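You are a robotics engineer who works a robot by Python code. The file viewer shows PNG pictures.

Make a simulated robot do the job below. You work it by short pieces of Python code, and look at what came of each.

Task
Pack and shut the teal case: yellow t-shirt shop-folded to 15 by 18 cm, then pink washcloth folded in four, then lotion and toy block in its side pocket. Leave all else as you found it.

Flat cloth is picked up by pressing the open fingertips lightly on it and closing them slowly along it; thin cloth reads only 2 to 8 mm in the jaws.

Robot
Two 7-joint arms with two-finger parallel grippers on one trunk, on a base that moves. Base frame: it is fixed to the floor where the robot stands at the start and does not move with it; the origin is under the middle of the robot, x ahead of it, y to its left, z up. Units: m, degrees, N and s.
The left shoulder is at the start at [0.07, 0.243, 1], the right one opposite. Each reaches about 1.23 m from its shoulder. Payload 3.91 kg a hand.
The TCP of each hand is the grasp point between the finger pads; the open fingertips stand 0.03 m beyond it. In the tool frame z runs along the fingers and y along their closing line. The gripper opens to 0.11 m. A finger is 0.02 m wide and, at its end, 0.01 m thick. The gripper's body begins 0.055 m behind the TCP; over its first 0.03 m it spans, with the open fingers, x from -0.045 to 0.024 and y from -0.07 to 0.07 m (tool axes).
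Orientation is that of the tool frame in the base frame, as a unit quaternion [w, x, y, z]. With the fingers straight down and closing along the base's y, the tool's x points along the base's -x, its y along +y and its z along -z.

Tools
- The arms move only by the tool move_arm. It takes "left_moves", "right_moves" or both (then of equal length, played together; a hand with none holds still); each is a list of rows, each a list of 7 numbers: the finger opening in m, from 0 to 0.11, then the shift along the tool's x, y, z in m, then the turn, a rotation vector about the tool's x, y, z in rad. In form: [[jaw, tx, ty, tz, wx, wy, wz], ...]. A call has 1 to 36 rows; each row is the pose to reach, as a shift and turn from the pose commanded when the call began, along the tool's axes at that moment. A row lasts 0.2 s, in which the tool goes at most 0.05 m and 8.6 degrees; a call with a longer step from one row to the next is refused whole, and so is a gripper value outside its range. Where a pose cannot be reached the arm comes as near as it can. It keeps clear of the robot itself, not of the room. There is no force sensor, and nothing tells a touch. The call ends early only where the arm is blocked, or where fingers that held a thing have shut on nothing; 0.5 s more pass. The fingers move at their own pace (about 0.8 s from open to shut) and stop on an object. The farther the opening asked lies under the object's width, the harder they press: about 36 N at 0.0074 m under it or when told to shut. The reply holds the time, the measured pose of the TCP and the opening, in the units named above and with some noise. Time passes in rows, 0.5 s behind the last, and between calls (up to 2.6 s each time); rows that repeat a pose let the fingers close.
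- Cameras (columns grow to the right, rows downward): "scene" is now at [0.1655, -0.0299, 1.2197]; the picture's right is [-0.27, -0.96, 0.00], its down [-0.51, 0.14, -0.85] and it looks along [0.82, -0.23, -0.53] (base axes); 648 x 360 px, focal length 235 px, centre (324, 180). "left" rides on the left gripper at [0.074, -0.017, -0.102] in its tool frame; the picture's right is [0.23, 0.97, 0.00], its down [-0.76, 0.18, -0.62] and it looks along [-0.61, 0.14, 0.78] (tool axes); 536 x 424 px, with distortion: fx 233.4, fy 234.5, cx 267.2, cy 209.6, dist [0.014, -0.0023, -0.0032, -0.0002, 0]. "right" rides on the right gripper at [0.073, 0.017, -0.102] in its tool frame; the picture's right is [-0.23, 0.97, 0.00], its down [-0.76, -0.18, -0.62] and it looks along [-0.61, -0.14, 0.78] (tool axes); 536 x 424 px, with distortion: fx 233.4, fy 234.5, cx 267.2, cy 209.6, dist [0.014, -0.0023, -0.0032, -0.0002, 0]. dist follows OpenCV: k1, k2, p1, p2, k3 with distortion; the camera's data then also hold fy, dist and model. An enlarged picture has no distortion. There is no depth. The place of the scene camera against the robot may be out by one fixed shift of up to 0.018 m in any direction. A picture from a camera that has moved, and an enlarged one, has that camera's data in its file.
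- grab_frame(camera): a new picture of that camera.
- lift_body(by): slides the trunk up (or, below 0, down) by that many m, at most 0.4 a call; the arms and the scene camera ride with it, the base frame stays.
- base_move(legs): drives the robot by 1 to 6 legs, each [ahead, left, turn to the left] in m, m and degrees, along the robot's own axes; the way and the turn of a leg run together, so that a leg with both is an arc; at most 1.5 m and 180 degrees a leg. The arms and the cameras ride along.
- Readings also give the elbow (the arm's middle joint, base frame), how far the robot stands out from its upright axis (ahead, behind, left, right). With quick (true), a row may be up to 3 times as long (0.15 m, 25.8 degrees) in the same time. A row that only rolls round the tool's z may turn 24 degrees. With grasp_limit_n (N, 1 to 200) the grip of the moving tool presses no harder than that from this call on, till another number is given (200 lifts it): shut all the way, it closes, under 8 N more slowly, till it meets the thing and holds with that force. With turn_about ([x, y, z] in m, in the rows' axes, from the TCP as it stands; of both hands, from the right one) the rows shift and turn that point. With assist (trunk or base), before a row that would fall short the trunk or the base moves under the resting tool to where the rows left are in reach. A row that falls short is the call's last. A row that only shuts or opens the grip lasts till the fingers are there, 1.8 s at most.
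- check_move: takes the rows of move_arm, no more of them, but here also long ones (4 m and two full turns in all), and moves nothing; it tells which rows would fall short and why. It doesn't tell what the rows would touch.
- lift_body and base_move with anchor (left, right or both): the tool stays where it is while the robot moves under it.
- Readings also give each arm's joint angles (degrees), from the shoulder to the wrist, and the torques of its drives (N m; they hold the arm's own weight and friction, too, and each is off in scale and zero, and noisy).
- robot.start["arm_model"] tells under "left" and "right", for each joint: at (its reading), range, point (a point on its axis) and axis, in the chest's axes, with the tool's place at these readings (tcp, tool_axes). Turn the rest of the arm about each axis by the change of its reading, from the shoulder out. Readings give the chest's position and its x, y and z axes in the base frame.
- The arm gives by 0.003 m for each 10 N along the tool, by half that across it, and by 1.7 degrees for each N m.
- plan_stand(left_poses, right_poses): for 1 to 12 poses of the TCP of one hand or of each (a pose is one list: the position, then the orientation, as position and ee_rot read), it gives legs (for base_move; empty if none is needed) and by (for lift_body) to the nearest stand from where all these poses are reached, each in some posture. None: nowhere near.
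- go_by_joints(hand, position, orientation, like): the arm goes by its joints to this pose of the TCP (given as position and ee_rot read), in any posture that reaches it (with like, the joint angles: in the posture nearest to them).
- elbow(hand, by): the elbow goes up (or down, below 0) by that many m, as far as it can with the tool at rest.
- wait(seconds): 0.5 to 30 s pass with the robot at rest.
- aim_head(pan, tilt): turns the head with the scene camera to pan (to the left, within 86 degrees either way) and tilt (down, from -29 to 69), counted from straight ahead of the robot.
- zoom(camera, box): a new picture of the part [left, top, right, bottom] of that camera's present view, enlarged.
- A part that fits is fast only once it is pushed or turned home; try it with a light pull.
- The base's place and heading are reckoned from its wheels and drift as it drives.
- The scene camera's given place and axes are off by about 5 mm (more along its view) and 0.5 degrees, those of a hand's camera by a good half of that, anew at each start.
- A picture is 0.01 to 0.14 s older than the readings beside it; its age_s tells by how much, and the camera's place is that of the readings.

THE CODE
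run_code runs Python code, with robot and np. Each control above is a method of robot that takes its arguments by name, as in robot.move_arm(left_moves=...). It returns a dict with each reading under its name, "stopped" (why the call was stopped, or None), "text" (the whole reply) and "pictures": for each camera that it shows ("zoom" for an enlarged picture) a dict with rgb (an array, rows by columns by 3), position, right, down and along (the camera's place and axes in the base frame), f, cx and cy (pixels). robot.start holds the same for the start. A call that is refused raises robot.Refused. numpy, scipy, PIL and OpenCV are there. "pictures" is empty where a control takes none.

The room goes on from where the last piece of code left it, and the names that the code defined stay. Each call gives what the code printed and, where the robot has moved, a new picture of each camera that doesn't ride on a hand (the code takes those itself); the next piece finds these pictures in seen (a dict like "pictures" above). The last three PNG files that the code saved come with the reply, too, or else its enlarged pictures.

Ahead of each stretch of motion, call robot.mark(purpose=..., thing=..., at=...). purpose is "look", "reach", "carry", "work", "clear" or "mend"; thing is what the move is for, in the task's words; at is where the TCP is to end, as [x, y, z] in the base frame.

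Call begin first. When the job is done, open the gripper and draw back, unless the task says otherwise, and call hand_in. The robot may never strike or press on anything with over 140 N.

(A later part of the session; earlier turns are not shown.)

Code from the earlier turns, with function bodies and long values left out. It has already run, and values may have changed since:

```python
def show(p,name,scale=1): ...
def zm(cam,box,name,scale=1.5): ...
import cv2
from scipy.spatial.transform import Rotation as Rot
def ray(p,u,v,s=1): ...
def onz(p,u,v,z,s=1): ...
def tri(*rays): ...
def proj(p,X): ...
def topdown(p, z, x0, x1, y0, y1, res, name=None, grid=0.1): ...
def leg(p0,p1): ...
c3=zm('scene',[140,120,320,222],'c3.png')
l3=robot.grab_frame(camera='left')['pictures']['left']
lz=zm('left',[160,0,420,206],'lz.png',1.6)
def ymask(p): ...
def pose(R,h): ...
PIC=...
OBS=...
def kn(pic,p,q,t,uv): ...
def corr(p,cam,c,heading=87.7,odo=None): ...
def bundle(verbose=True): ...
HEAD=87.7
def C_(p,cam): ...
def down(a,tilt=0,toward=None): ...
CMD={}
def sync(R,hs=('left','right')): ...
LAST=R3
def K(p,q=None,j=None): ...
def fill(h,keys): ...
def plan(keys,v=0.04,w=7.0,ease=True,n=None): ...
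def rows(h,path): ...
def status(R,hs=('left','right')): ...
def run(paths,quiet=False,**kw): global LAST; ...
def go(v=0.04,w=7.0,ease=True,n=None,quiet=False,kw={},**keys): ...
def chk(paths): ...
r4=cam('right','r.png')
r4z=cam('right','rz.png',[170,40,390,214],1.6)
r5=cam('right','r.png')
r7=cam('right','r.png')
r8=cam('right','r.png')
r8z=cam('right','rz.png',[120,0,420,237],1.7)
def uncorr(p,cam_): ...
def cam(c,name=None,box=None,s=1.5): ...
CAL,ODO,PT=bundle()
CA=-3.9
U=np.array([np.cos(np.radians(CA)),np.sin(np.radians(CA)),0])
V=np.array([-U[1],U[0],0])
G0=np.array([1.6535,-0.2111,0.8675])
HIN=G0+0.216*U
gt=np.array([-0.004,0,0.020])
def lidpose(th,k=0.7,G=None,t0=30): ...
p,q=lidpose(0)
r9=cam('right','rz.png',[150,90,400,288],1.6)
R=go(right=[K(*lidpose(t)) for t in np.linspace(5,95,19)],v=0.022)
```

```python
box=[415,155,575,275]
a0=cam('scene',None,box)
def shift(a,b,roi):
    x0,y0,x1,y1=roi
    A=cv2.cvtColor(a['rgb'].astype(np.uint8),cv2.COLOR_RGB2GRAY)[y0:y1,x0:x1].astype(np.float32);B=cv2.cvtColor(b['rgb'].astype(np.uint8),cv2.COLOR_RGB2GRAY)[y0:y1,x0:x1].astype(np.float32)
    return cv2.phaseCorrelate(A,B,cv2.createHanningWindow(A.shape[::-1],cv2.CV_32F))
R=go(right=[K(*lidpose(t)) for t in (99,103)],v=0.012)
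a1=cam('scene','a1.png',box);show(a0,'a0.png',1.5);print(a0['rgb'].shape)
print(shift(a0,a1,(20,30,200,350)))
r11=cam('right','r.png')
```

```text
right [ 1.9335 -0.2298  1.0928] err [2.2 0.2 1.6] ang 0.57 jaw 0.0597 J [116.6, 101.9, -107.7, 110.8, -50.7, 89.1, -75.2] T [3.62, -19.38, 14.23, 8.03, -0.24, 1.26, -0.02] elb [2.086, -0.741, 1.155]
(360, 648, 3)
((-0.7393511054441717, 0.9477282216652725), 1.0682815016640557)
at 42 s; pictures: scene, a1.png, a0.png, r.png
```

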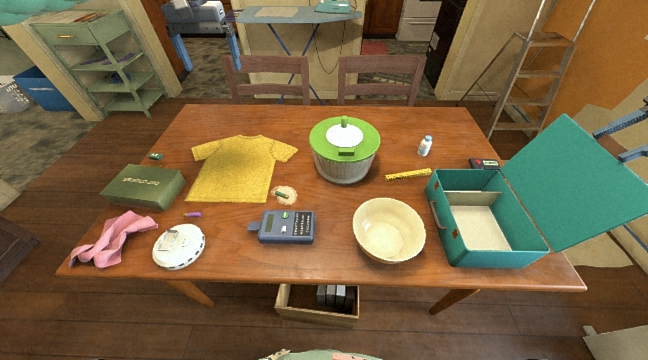

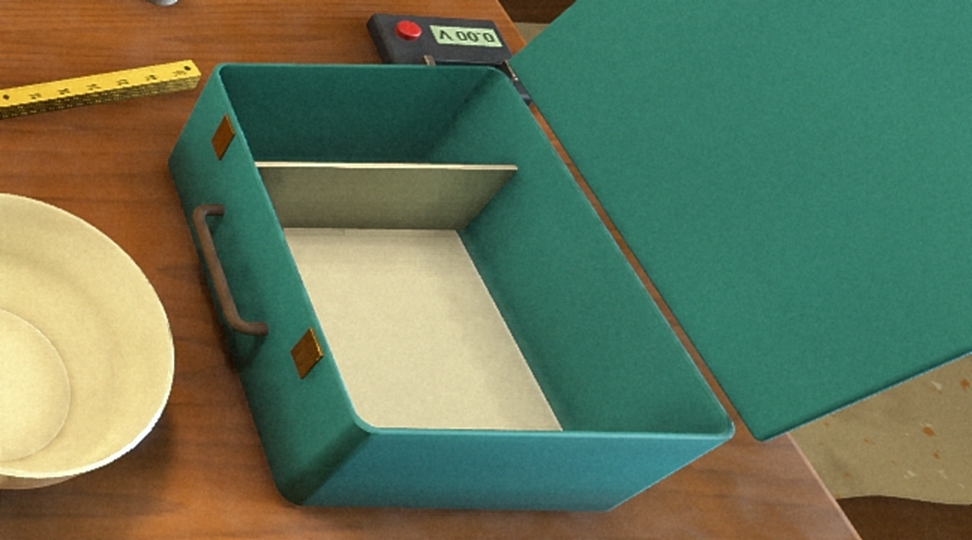

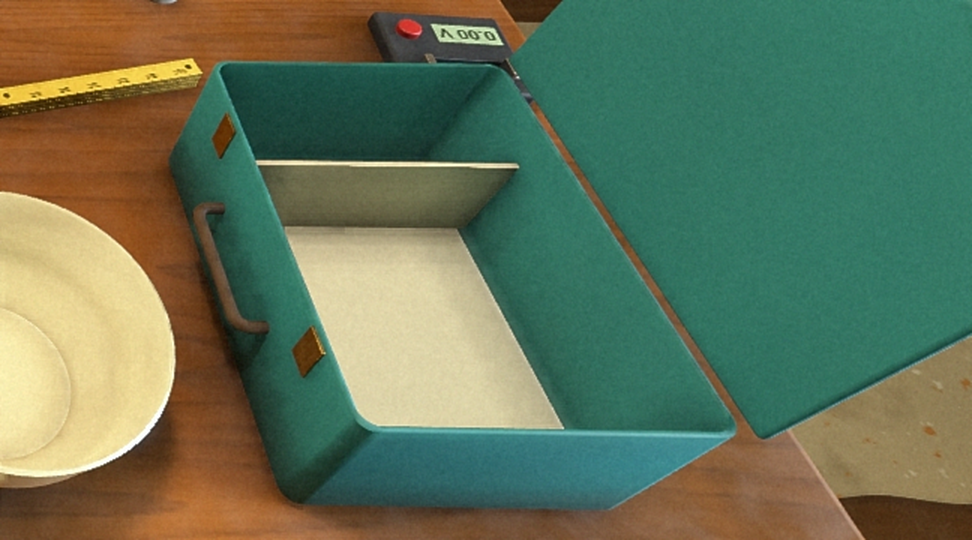

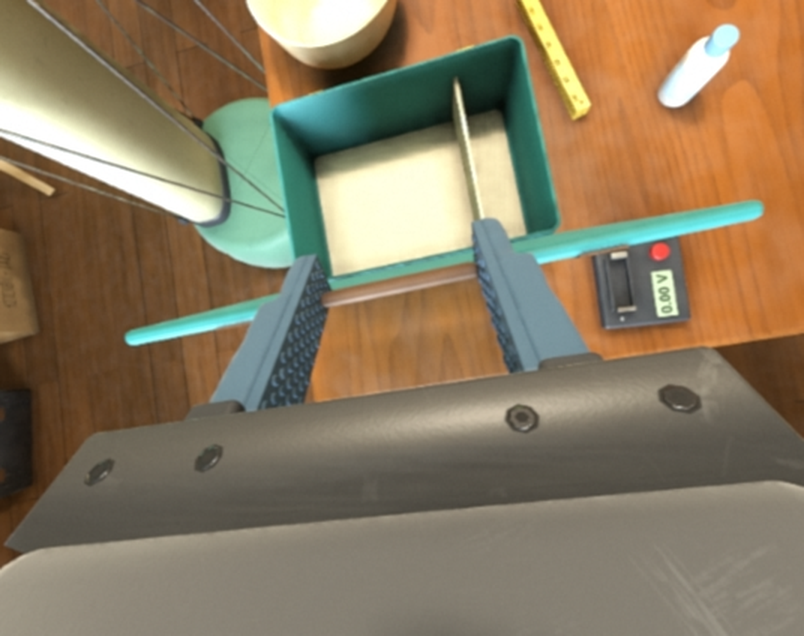

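```python
R=go(right=[K(*lidpose(t)) for t in (106,109)],v=0.010)
a2=cam('scene','a2.png',box)
print(shift(a1,a2,(130,60,260,350)),shift(a1,a2,(0,20,128,120)))
r12=cam('right','r.png')
```

```text
right [ 1.9568 -0.2324  1.0873] err [ 2.7 -0.8  3.5] ang 0.74 jaw 0.0597 J [115.8, 102.5, -108.4, 107.4, -47.1, 89.7, -79.0] T [1.01, -19.38, 13.03, 7.29, -0.97, 1.21, -0.18] elb [2.085, -0.747, 1.153]
((10.043341491034482, -7.077979176189359), 0.5203144000018084) ((-0.17267872705451737, 0.0018909117285588195), 0.8507726165652275)
at 44 s; pictures: scene, a2.png, r.png
```

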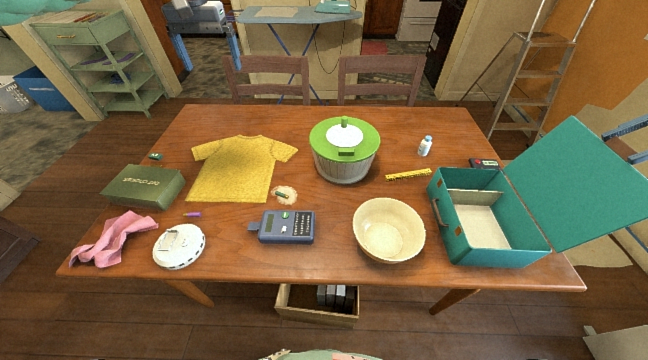

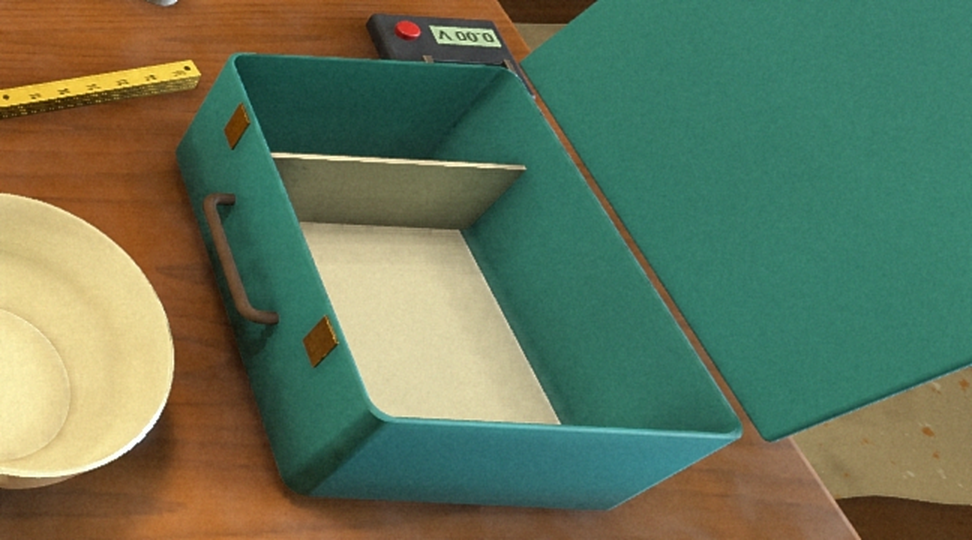

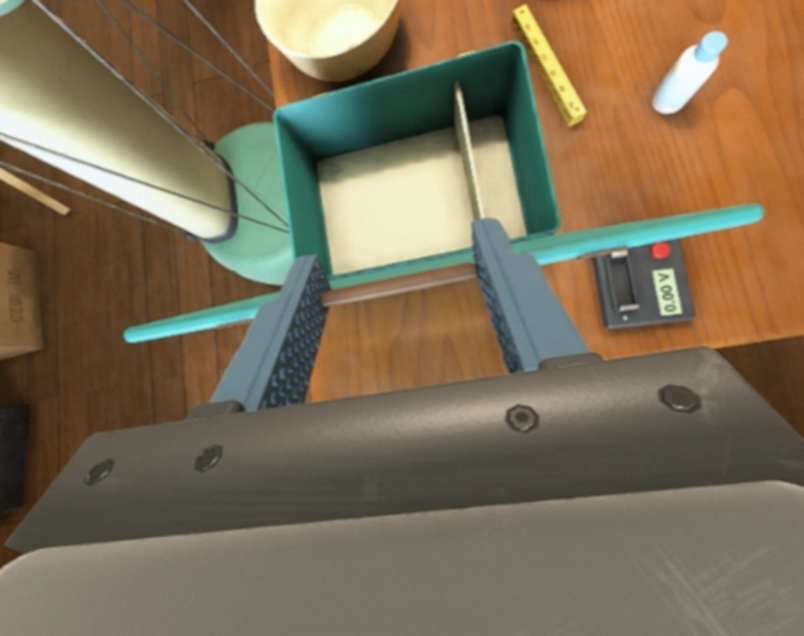

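```python
robot.mark(purpose='work',thing='lid of the teal case',at=lidpose(103)[0].tolist())
go(right=[K(*lidpose(t)) for t in (106,103)],v=0.012,quiet=True)
p,q=lidpose(103)
robot.mark(purpose='clear',thing='lid of the teal case',at=(p+[0,0,0.07]).tolist())
run(dict(right=[(p,q,0.08)]),quiet=True)
a3=cam('scene','a3.png',box)
r13=cam('right','r.png')
r13z=cam('right','rz.png',[160,10,400,200],1.6)
print(shift(a1,a3,(130,60,260,350)),shift(a1,a3,(0,20,128,120)))
```

```text
((0.6837167339724033, -1.851006581089507), 0.8347892859188127) ((-0.27671641949675063, 0.2489662994463302), 0.7466125729680061)
at 45 s; pictures: scene, a3.png, r.png, rz.png
```

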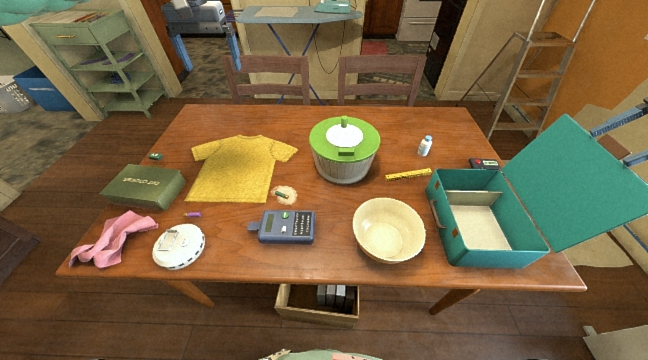

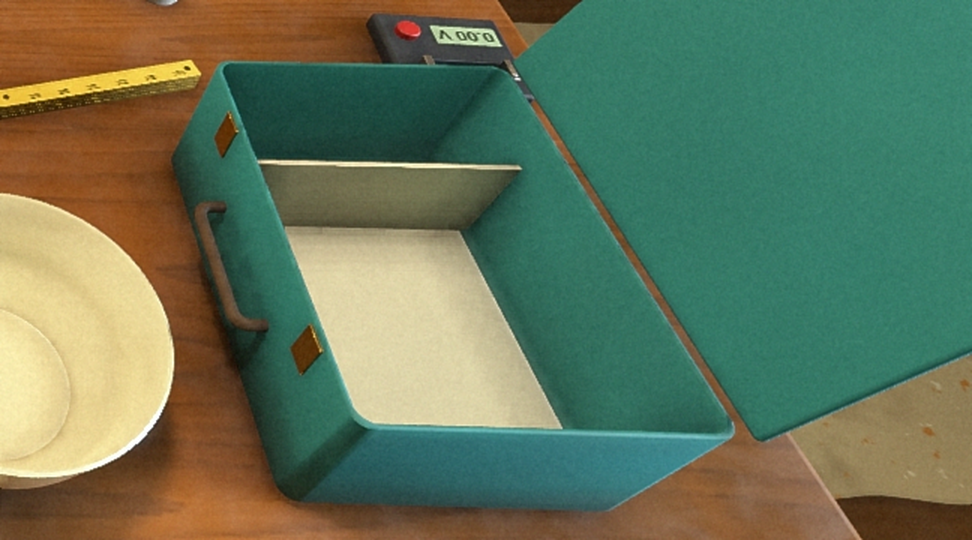

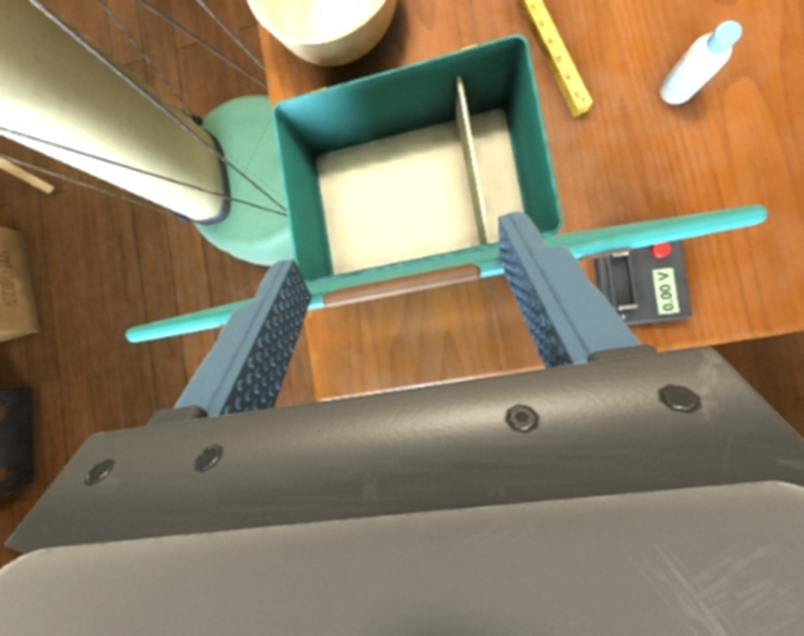

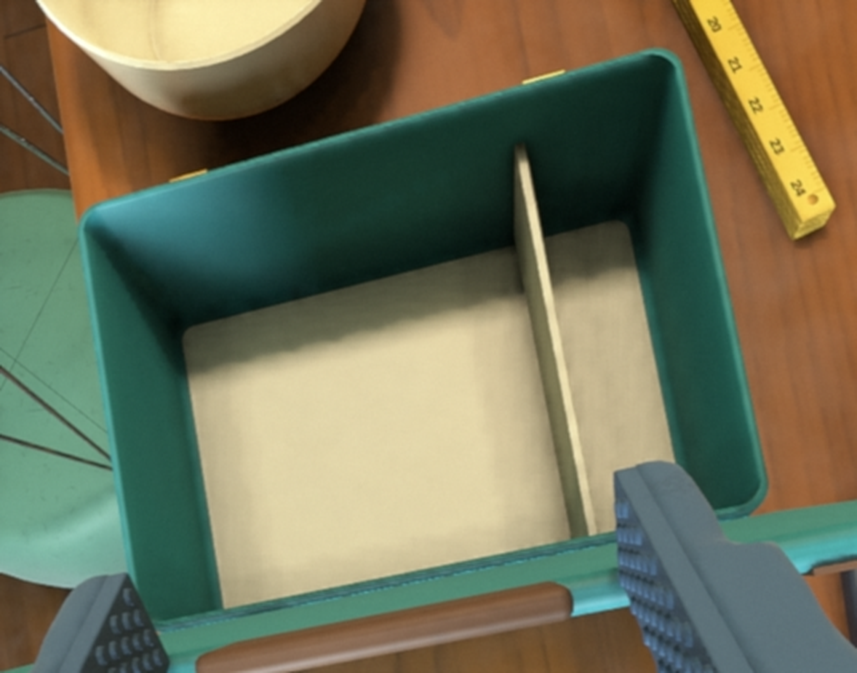

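```python
LIDOPEN=(np.array(LAST['right_position']),pose(LAST,'right')[1])
def T2(a,ua,b,ub): return tri(ray(a,*ua,a['s']),ray(b,*ub,b['s']))
print('rimFp',T2(a3,(223,64),r13z,(674,52)));print('rimFm',T2(a3,(364,427),r13z,(84,211)));print('rimBp',T2(a3,(500,66),r13z,(765,505)))
print('div',onz(r13z,520,146,0.835,1.6),onz(a3,521,168,0.835,1.5),onz(r13z,591,533,0.835,1.6))
for z in (0.825,0.83,0.835,0.84):print(z,onz(r13z,520,146,z,1.6),onz(a3,521,168,z,1.5),onz(a3,260,161,z,1.5))
for uv in ((184,330),(628,221),(515,245),(224,608),(570,538)):print('floor',onz(r13z,*uv,0.766,1.6))
print('rimBm',onz(a3,735,435,0.864,1.5))
S=cam('scene',None,[60,100,400,290])
topdown(S,0.885,1.2,1.6,-0.15,0.3,0.0008,'t1.png',0.05)
L3=C_(l3,'left');CC3=C_(c3,'scene');LZ=C_(lz,'left')
print('cookie corner',tri(ray(CC3,219,264,1.5),ray(L3,592,128,1.5)),onz(CC3,92,430,0.82,1.5))
S0=np.array([1.010,-0.1052,0]);SA=86.4
def SW(t,s,z):
    a=np.radians(SA);return np.array([S0[0]+s*np.cos(a)+t*np.sin(a),S0[1]+s*np.sin(a)-t*np.cos(a),z])
def WS(p):
    a=np.radians(SA);d=np.array(p)[:2]-S0[:2];return np.array([d[0]*np.sin(a)-d[1]*np.cos(a),d[0]*np.cos(a)+d[1]*np.sin(a)])
for k in list(PT)[:10]:print(k,WS(PT[k]))
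```

```text
rimFp (array([ 1.6876, -0.0809,  0.8636]), [0.0009, 0.0009])
rimFm (array([ 1.667 , -0.3435,  0.8633]), [0.0023, 0.0023])
rimBp (array([ 1.8785, -0.0931,  0.8624]), [0.0017, 0.0017])
div [ 1.684  -0.1434  0.835 ] [ 1.872  -0.1588  0.835 ] [ 1.8654 -0.158   0.835 ]
0.825 [ 1.6769 -0.1415  0.825 ] [ 1.8819 -0.1513  0.825 ] [ 1.7071 -0.1378  0.825 ]
0.83 [ 1.6804 -0.1425  0.83  ] [ 1.8769 -0.1551  0.83  ] [ 1.7037 -0.1417  0.83  ]
0.835 [ 1.684  -0.1434  0.835 ] [ 1.872  -0.1588  0.835 ] [ 1.7003 -0.1455  0.835 ]
0.84 [ 1.6875 -0.1444  0.84  ] [ 1.867  -0.1625  0.84  ] [ 1.6969 -0.1493  0.84  ]
floor [ 1.6749 -0.3348  0.766 ]
floor [ 1.6944 -0.0871  0.766 ]
floor [ 1.6877 -0.1462  0.766 ]
floor [ 1.8361 -0.3485  0.766 ]
floor [ 1.8498 -0.1582  0.766 ]
rimBm [ 1.8591 -0.3583  0.864 ]
cookie corner (array([ 0.8544, -0.0073,  0.8181]), [0.0, 0.0]) [ 0.8309 -0.1369  0.82  ]
hemL [-0.134   0.0016]
hemR [ 0.1341 -0.0016]
slvLlo [-0.1704  0.1888]
slvLhi [-0.2159  0.2611]
slvRlo [0.1715 0.1878]
slvRhi [0.2163 0.2597]
armL [-0.136   0.2037]
armR [0.1357 0.2044]
colL [-0.0464  0.3563]
colR [0.0462 0.357 ]
at 45 s; pictures: t1.png
```

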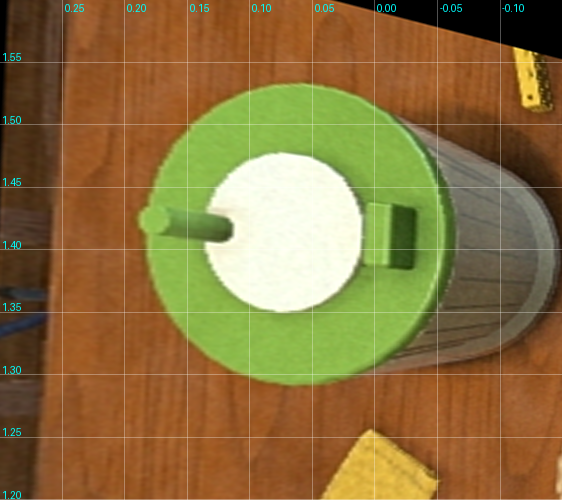

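```python
m=ymask(lz);cnt=max(cv2.findContours(m,cv2.RETR_EXTERNAL,cv2.CHAIN_APPROX_NONE)[0],key=len)[:,0]
out=np.array([WS(onz(LZ,u,v,0.762)) for u,v in cnt[::6]])
print(out[(out[:,1]>0.255)&(out[:,0]<-0.04)].round(3).tolist())
ZT=0.759
def tip(p,q): return np.array(p)-q.apply([0,0,0.03])   # TCP for a given fingertip centre
sd=np.radians(31)
def sleeve_grip(sg,hi,w,along=0.014,inset=0.004):
    e=np.array([-sg*np.cos(sd),np.sin(sd)]);n=np.array([-sg*np.sin(sd),-np.cos(sd)])
    return np.array(hi)+along*e+(inset+w/2)*n,n
gL,nL=sleeve_grip(-1,[-0.216,0.261],0.03)
qL=down(SA-90+31);qR=down(SA)
pL=SW(*gL,ZT+0.075);pR=SW(-0.116,0.025,ZT+0.075);print(pL,pR)
p,q=lidpose(103)
P=plan(dict(right=[K(p+[0.01,0,0.05],q),K([1.82,-0.20,1.17],down(5,-20),0.07),K([1.30,-0.12,1.06],down(50),0.05),K(pR+[0.03,0,0.06],qR,0.03),K(pR,qR,0.028)],
 left=[K(CMD['left'][0]),K(CMD['left'][0]+[-0.03,0.02,-0.02],down(80),0.1),K([0.92,0.12,1.02],down(55),0.06),K(pL+[0.01,0,0.06],qL,0.03),K(pL,qL,0.03)]),v=[.035,.045,.047,.045,.03])
chk(P)
```

```text
[[-0.045, 0.353], [-0.051, 0.347], [-0.057, 0.343], [-0.064, 0.339], [-0.07, 0.336], [-0.077, 0.333], [-0.084, 0.331], [-0.091, 0.328], [-0.097, 0.325], [-0.104, 0.322], [-0.11, 0.319], [-0.117, 0.317], [-0.123, 0.314], [-0.13, 0.311], [-0.136, 0.308], [-0.143, 0.305], [-0.149, 0.302], [-0.155, 0.299], [-0.162, 0.296], [-0.168, 0.292], [-0.174, 0.289], [-0.18, 0.286], [-0.186, 0.282], [-0.192, 0.279], [-0.198, 0.276], [-0.204, 0.272], [-0.209, 0.268], [-0.214, 0.261]]
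[0.832  0.1584 0.834 ] [ 0.8958 -0.073   0.834 ]
31 rows: every row is in reach
at 45 s; pictures: scene
```

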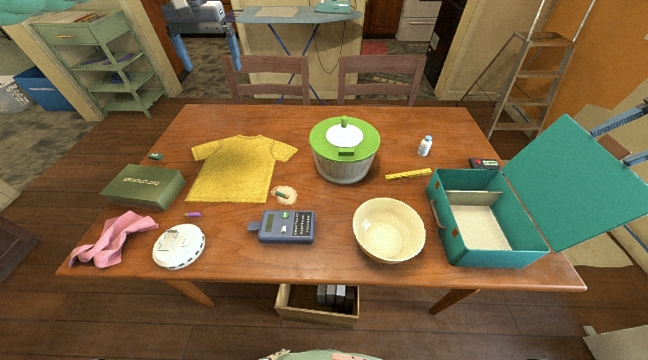

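```python
def foldpath(g0,tf,z0,z1,a0,a1,tilt1,toward1,n=12,hk=0.8,delta=0.005,j=0.0):
    """fingertip from g0=(t,s) over the line t=tf to its mirror place"""
    Rr=g0[0]-tf;t1=tf-Rr+np.sign(Rr)*delta;out=[]
    for u in np.linspace(0,1,n+1)[1:]:
        ph=np.pi*u;t=(g0[0]+t1)/2+(g0[0]-t1)/2*np.cos(ph);z=z0+(z1-z0)*u+hk*abs(Rr)*np.sin(ph)
        q=down(a0+(a1-a0)*u,tilt1*max(0,(u-0.25)/0.75),toward1)
        out.append(K(tip(SW(t,g0[1],z),q),q,j))
    return out
test=plan(dict(left=[K(pL,qL)]+foldpath((-0.1865,0.239),-0.075,ZT,ZT+0.016,SA-59,SA+59,30,SA+90+45),right=[K(pR,qR)]+foldpath((-0.102,0.025),-0.075,ZT,ZT+0.016,SA,SA,35,SA+90)))
chk(test)
robot.mark(purpose='reach',thing='yellow t-shirt',at=pL.tolist())
R=run(P)
l5=cam('left','l.png');r14=cam('right','r.png')
```

```text
78 rows: every row is in reach
right [ 0.8967 -0.0713  0.8346] err [0.9 1.7 0.6] ang 0.41 jaw 0.0289 J [89.1, -17.1, -107.9, 72.8, -86.4, 72.4, -89.0] T [41.95, -2.73, 16.78, 3.86, -0.32, 0.27, 0.25] elb [1.378, -0.144, 1.179]
left [0.8312 0.157  0.8354] err [-0.8 -1.4  1.4] ang 0.3 jaw 0.0289 J [83.6, 57.1, -97.9, 82.1, 87.7, -76.2, -34.6] T [35.15, -1.21, 12.59, -4.65, 0.06, -0.27, 0.55] elb [0.646, -0.3, 1.157]
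at 53 s; pictures: scene, l.png, r.png
```

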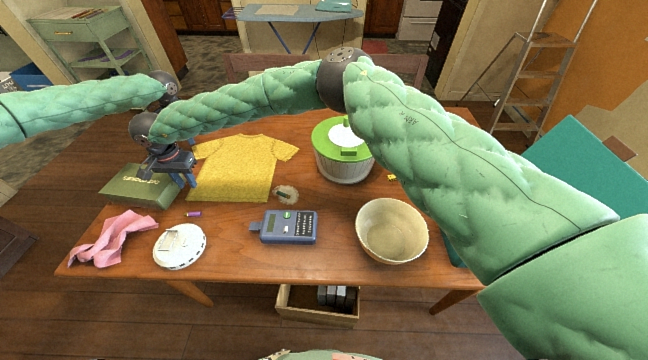

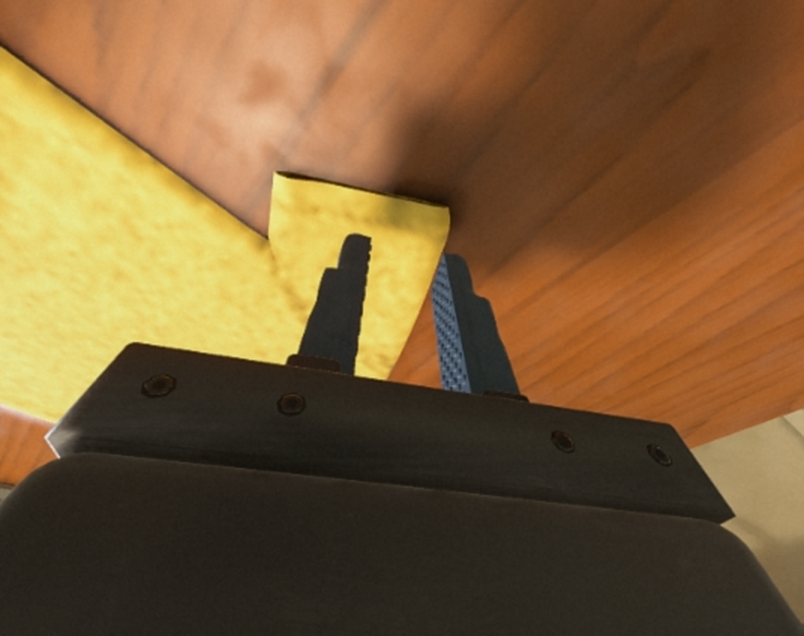

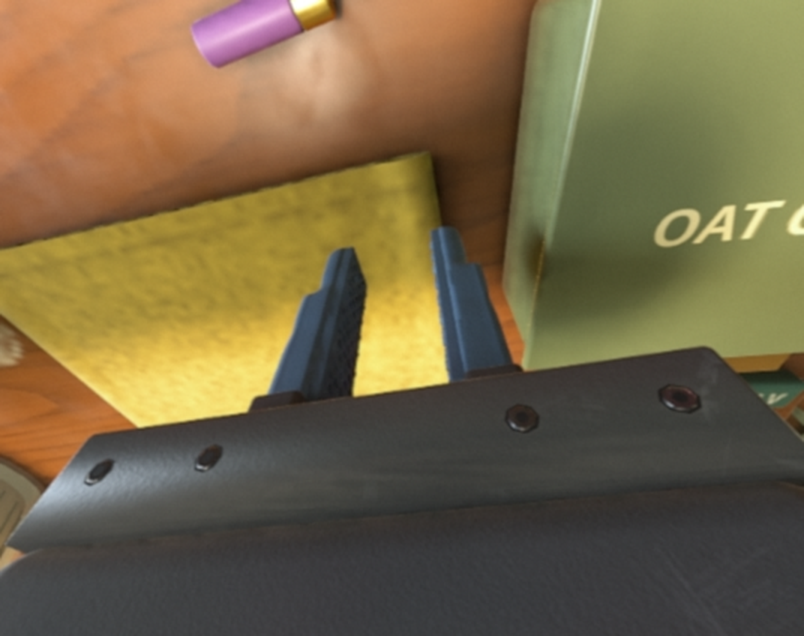

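```python
print(LAST['robot x, y, heading'],LAST['chest position'],LAST['chest axes'])
l5z=cam('left','lz.png',[160,80,340,222],1.6);r14z=cam('right','rz.png',[180,60,360,202],1.6)
s5=cam('scene','s.png',[140,120,320,222])
for uv in ((275,175),(449,208),(268,238)):print([ (z,onz(l5,*uv,z,1.5)) for z in (0.757,0.763)])
print([ (z,onz(r14,431,153,z,1.5)) for z in (0.757,0.763)])
```

```text
[1.304, -0.7192, 87.7] [1.3001, -0.7052, 1.1971] [[0.0379, 0.9992, -0.0102], [-0.9993, 0.0378, -0.0063], [-0.0059, 0.0105, 0.9999]]
[(0.757, array([0.8552, 0.0949, 0.757 ])), (0.763, array([0.8525, 0.0953, 0.763 ]))]
[(0.757, array([0.811 , 0.1715, 0.757 ])), (0.763, array([0.8097, 0.1693, 0.763 ]))]
[(0.757, array([0.888, 0.108, 0.757])), (0.763, array([0.8842, 0.108 , 0.763 ]))]
[(0.757, array([ 0.8743, -0.0936,  0.757 ])), (0.763, array([ 0.8743, -0.0952,  0.763 ]))]
at 53 s; pictures: lz.png, rz.png, s.png
```

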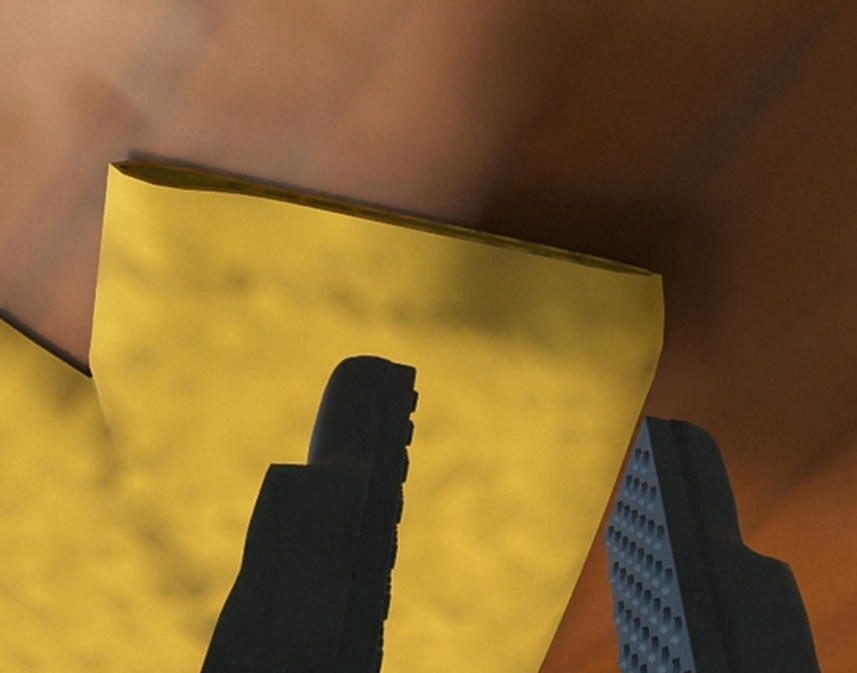

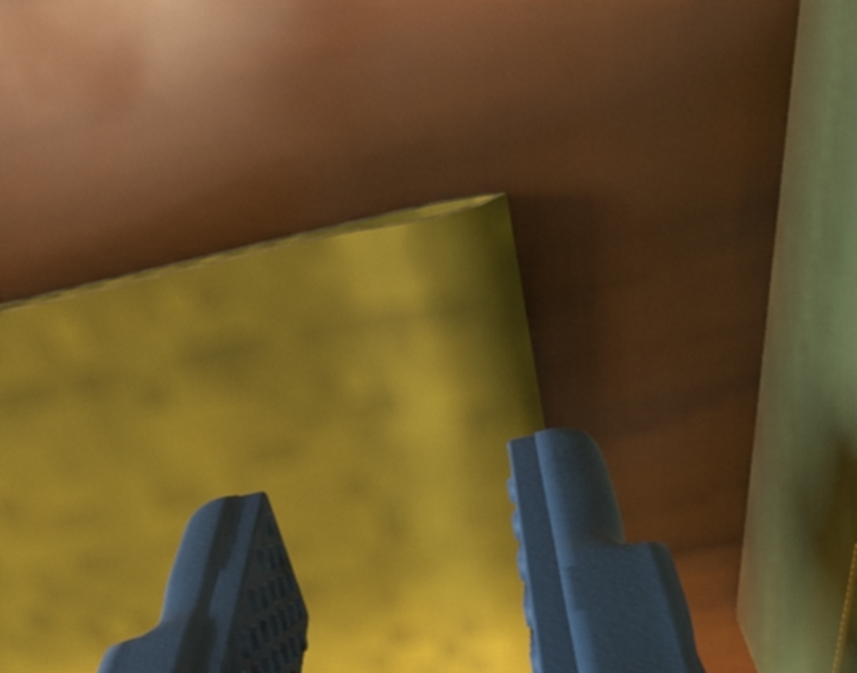

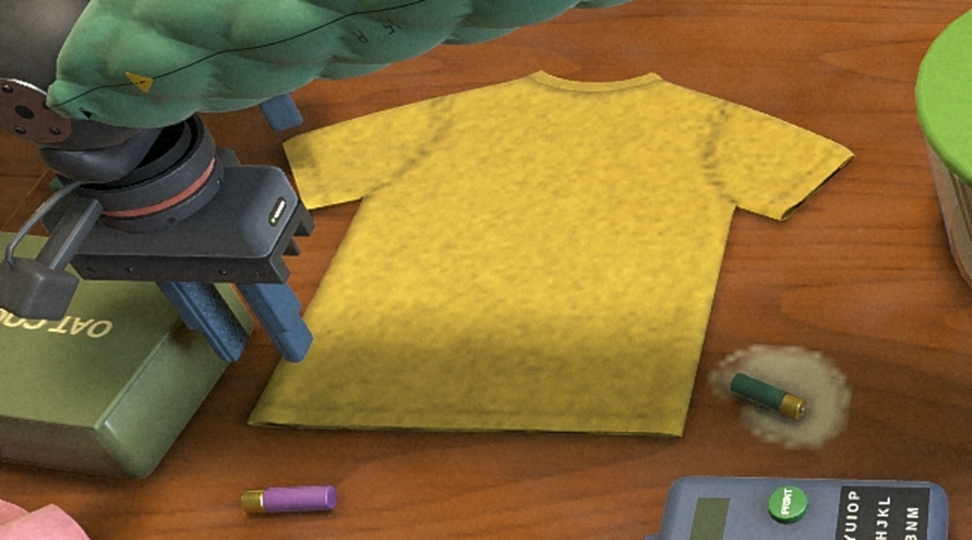

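```python
sync(LAST)
T0={h:np.array(LAST[h+'_joint torques']) for h in ('left','right')}
gL=gL+[-0.001,0];gR=np.array([-0.1175,0.025])
R=go(left=[K(SW(*gL,0.800)),K(SW(*gL,0.7905))],right=[K(SW(*gR,0.800)),K(SW(*gR,0.7905))],v=[0.02,0.005])
for h in T0:print(h,np.array(R[h+'_joint torques'])-T0[h])
BOXH=[190,100,350,226]
def hands(b=BOXH):
    global lp,rp
    lp=cam('left','lz.png',b,1.4);rp=cam('right','rz.png',b,1.4)
hands()
```

```text
left [0.8307 0.1589 0.7922] err [-0.3  0.4  1.7] ang 0.0 jaw 0.0289 J [80.3, 55.8, -97.7, 79.7, 86.8, -73.4, -35.3] T [33.92, -0.54, 10.52, -4.19, 0.02, -0.28, 0.5] elb [0.654, -0.294, 1.137]
right [ 0.8935 -0.0727  0.7919] err [-0.8  0.2  1.4] ang 0.26 jaw 0.0281 J [86.2, -18.3, -110.1, 70.2, -87.9, 70.9, -89.6] T [39.55, -4.24, 15.04, 4.68, -0.22, 0.21, 0.29] elb [1.368, -0.149, 1.152]
left [-1.23  0.67 -2.07  0.46 -0.04 -0.01 -0.05]
right [-2.4  -1.51 -1.74  0.82  0.1  -0.06  0.04]
at 55 s; pictures: scene, lz.png, rz.png
```

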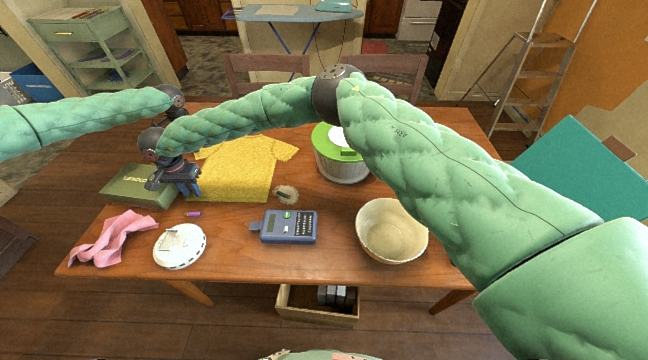

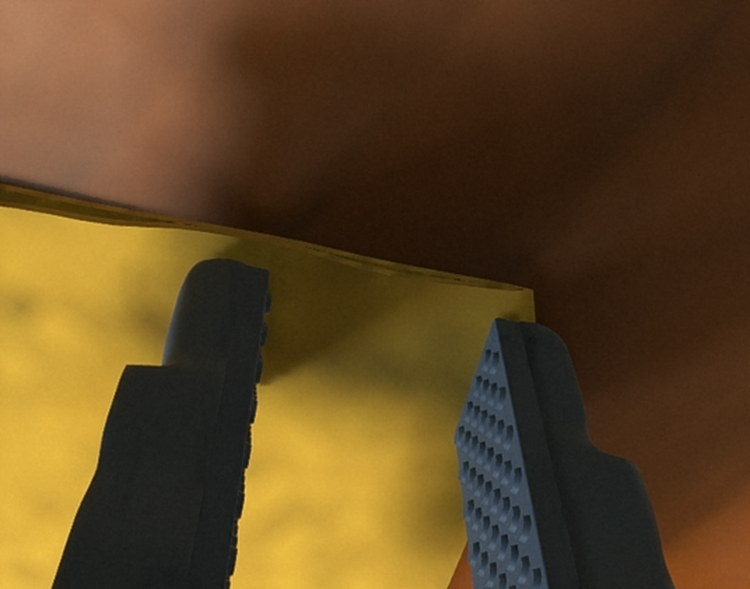

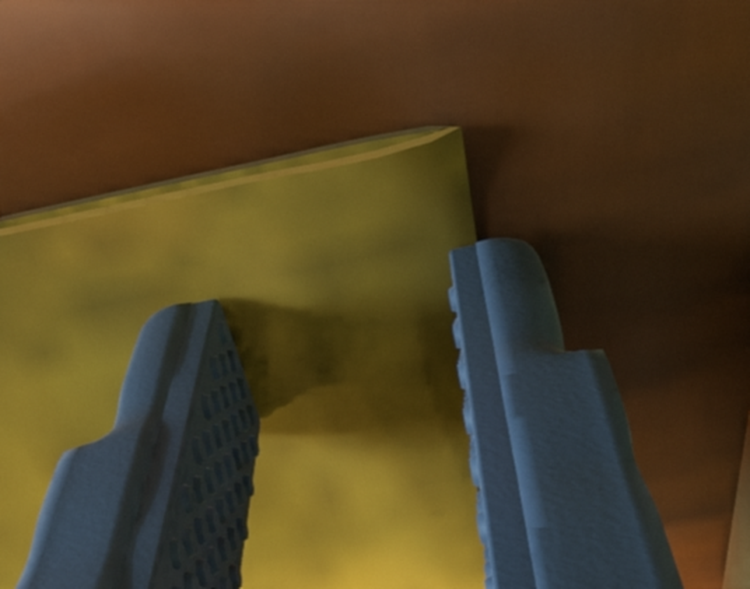

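```python
T1={h:np.array(R[h+'_joint torques']) for h in T0}
R=go(left=[K(SW(*gL,0.7875))],right=[K(SW(*gR,0.7875))],n=2)
for h in T0:print(h,np.array(R[h+'_joint torques'])-T1[h])
hands()
```

```text
left [0.8308 0.159  0.7919] err [-0.2  0.5  4.4] ang 0.0 jaw 0.0289 J [80.2, 55.7, -97.6, 79.5, 86.8, -73.4, -35.5] T [30.02, -1.9, 8.47, -3.91, 0.13, 0.25, 0.51] elb [0.654, -0.293, 1.136]
right [ 0.8938 -0.0728  0.7916] err [-0.5  0.1  4.1] ang 0.26 jaw 0.0281 J [86.1, -18.4, -110.1, 70.0, -87.9, 70.9, -89.7] T [35.5, -5.36, 12.72, 4.76, 0.02, 0.33, 0.23] elb [1.367, -0.15, 1.151]
left [-3.9  -1.36 -2.05  0.28  0.11  0.53  0.01]
right [-4.05 -1.12 -2.32  0.08  0.24  0.12 -0.06]
at 55 s; pictures: scene, lz.png, rz.png
```

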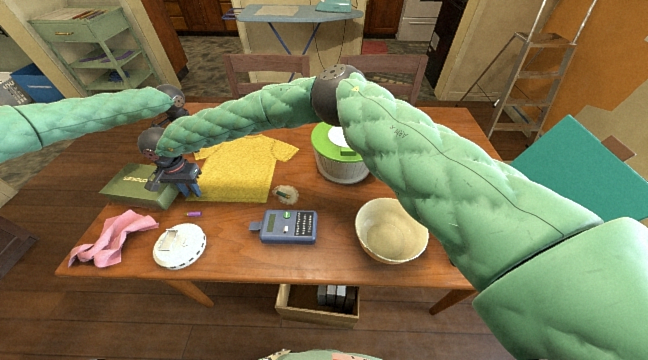

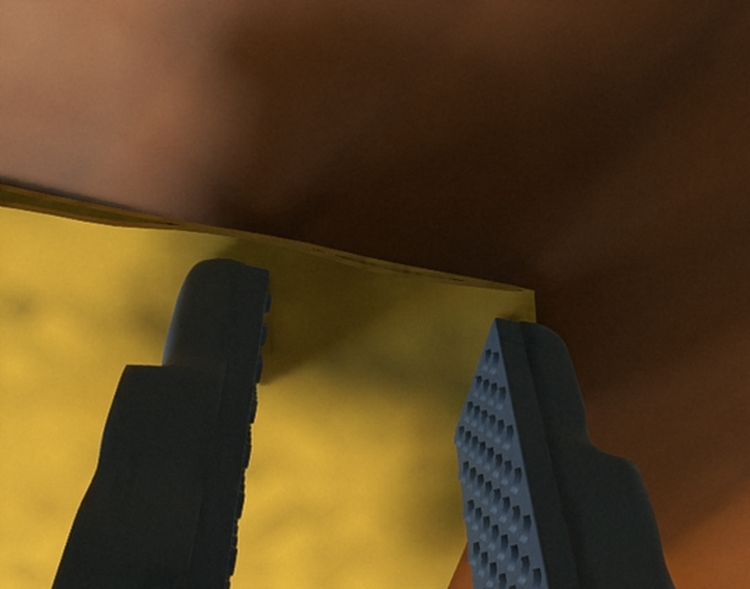

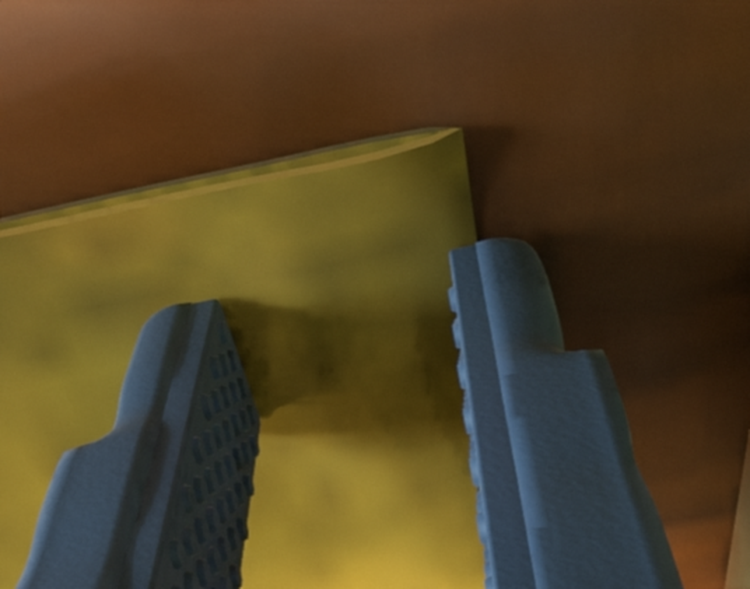

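```python
ZT=0.7605
def pinchrows(h,dirw,w0,frac=1.0,rise=0.001,n=6):
    """close; TCP drifts along dirw by frac*(w0-w)/2"""
    p,q,_=CMD[h];out=[]
    for w in list(np.linspace(w0,0.012,n)[1:])+[0.004,0.004,0.004]:
        out.append((p+np.array(dirw)*frac*(w0-w)/2+[0,0,rise*(w0-w)/w0],q,w if w>0.01 else 0.0))
    return out
def SD(t,s): return SW(t,s,0)-SW(0,0,0)
robot.mark(purpose='reach',thing='yellow t-shirt',at=SW(*gL,0.79).tolist())
R=run(dict(left=pinchrows('left',SD(*nL),0.029,n=5),right=pinchrows('right',SD(1,0),0.028,n=5)),grasp_limit_n=25)
hands()
s6=cam('scene','s.png',[140,120,320,222])
```

```text
left [0.8368 0.1481 0.7921] err [0.1 0.7 3.7] ang 0.43 jaw 0.0035 J [80.7, 56.6, -98.7, 81.9, 86.5, -72.5, -34.0] T [30.14, -0.41, 8.97, -3.69, 0.38, -0.66, 0.48] elb [0.649, -0.299, 1.14]
right [ 0.905  -0.0737  0.7917] err [-1.3 -0.1  3.3] ang 0.36 jaw 0.0038 J [86.3, -17.0, -110.1, 72.0, -88.2, 70.3, -89.3] T [36.72, -2.43, 12.3, 3.46, -0.43, 0.68, 0.23] elb [1.38, -0.145, 1.153]
at 57 s; pictures: scene, lz.png, rz.png, s.png
```

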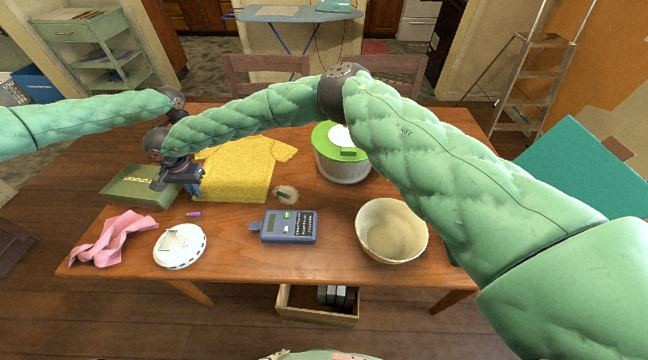

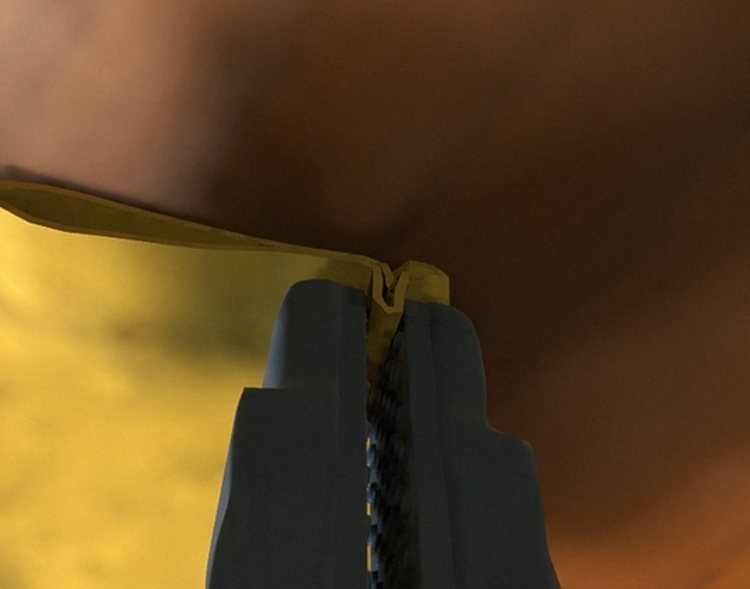

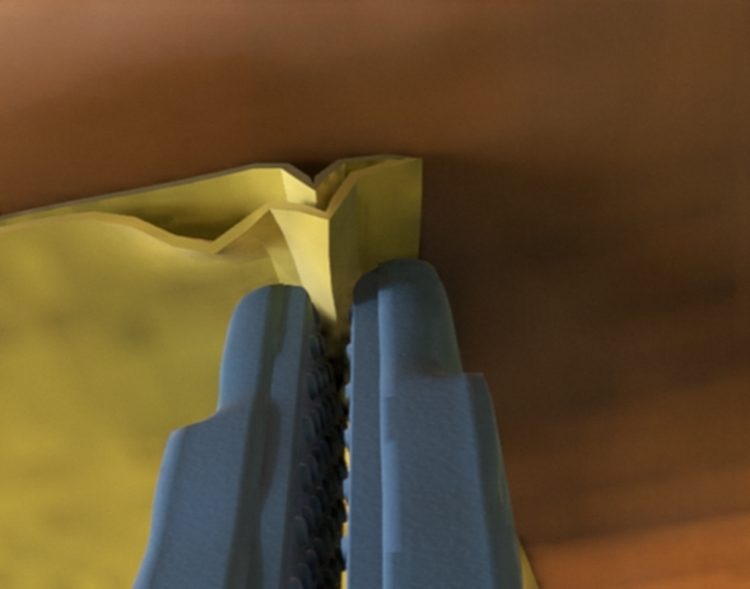

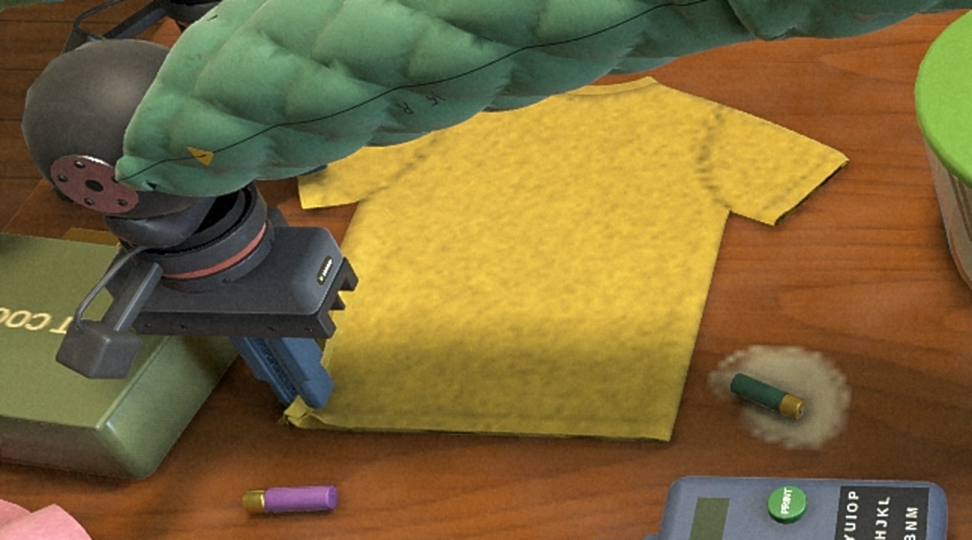

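```python
MODEL=dict(hemL=(-.134,0),hemR=(.134,0),slvLlo=(-.171,.188),slvRlo=(.171,.188),slvLhi=(-.216,.2605),slvRhi=(.216,.2605),armL=(-.136,.204),armR=(.136,.204),colL=(-.046,.357),colR=(.046,.357))
b5=dict(hemR=(683,435),armR=(736,206),slvRlo=(782,220),slvRhi=(854,155),colR=(656,73),armL=(364,198))
b6=dict(hemR=(670,440),armR=(729,210),slvRlo=(773,224),slvRhi=(849,158),colR=(652,77),armL=(359,202))
for k in b5:
    A=WS(onz(s5,*b5[k],0.763,1.5));B=WS(onz(s6,*b6[k],0.763,1.5));print(k,A,B,B-A)
for h in('left','right'):print(h,WS(LAST[h+'_position']))
```

```text
hemR [ 0.1349 -0.0001] [ 0.1276 -0.0037] [-0.0073 -0.0037]
armR [0.1367 0.2023] [0.1322 0.1991] [-0.0045 -0.0032]
slvRlo [0.1717 0.1889] [0.1658 0.1857] [-0.0059 -0.0032]
slvRhi [0.2168 0.2595] [0.2135 0.2573] [-0.0033 -0.0022]
colR [0.0494 0.3529] [0.0467 0.3495] [-0.0026 -0.0033]
armL [-0.1335  0.203 ] [-0.1367  0.2   ] [-0.0032 -0.003 ]
left [-0.1888  0.2419]
right [-0.1068  0.0248]
at 57 s; pictures: none, as the robot has not moved
```

```python
def arc(g0,g1,z0,z1,h,a0,a1,tilt1,toward1,n=14,j=0.0,tilt0=0,toward0=0,ts=0.2):
    out=[];g0=np.array(g0);g1=np.array(g1)
    for u in np.linspace(0,1,n+1)[1:]:
        ph=np.pi*u;g=(g0+g1)/2+(g0-g1)/2*np.cos(ph);z=z0+(z1-z0)*u+h*np.sin(ph)
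        q=down(a0+(a1-a0)*u,tilt1*max(0,(u-ts)/(1-ts)),toward1)
        out.append(K(tip(SW(*g,z),q),q,j))
    return out
kl=arc((-0.1888,0.2419),(0.029,0.238),ZT+0.002,ZT+0.016,0.082,SA-59,SA+59,30,SA+90+45)
kr=arc((-0.1068,0.0248),(-0.057,0.022),ZT+0.002,ZT+0.012,0.020,SA,SA,35,SA+90)
robot.mark(purpose='work',thing='yellow t-shirt',at=kl[-1][0].tolist())
R=go(left=kl,right=kr,v=0.02,w=6.5)
hands([150,60,390,250])
s7=cam('scene','s.png',[140,120,320,222])
```

```text
left [1.065  0.1399 0.8031] err [-0.1 -0.5  0.6] ang 0.71 jaw 0.0032 J [83.8, 33.2, -104.3, 77.0, 87.2, -101.0, 101.8] T [44.79, -2.96, 11.32, -4.19, -0.18, -0.79, 0.48] elb [0.819, -0.161, 1.138]
right [ 0.9714 -0.0804  0.7973] err [-0.3  0.3  0.2] ang 0.59 jaw 0.0038 J [80.7, 2.7, -105.7, 93.4, -105.5, 40.1, -82.3] T [42.23, -5.75, 18.27, 8.14, -0.21, -0.2, 0.23] elb [1.562, -0.124, 1.101]
at 62 s; pictures: scene, lz.png, rz.png, s.png
```

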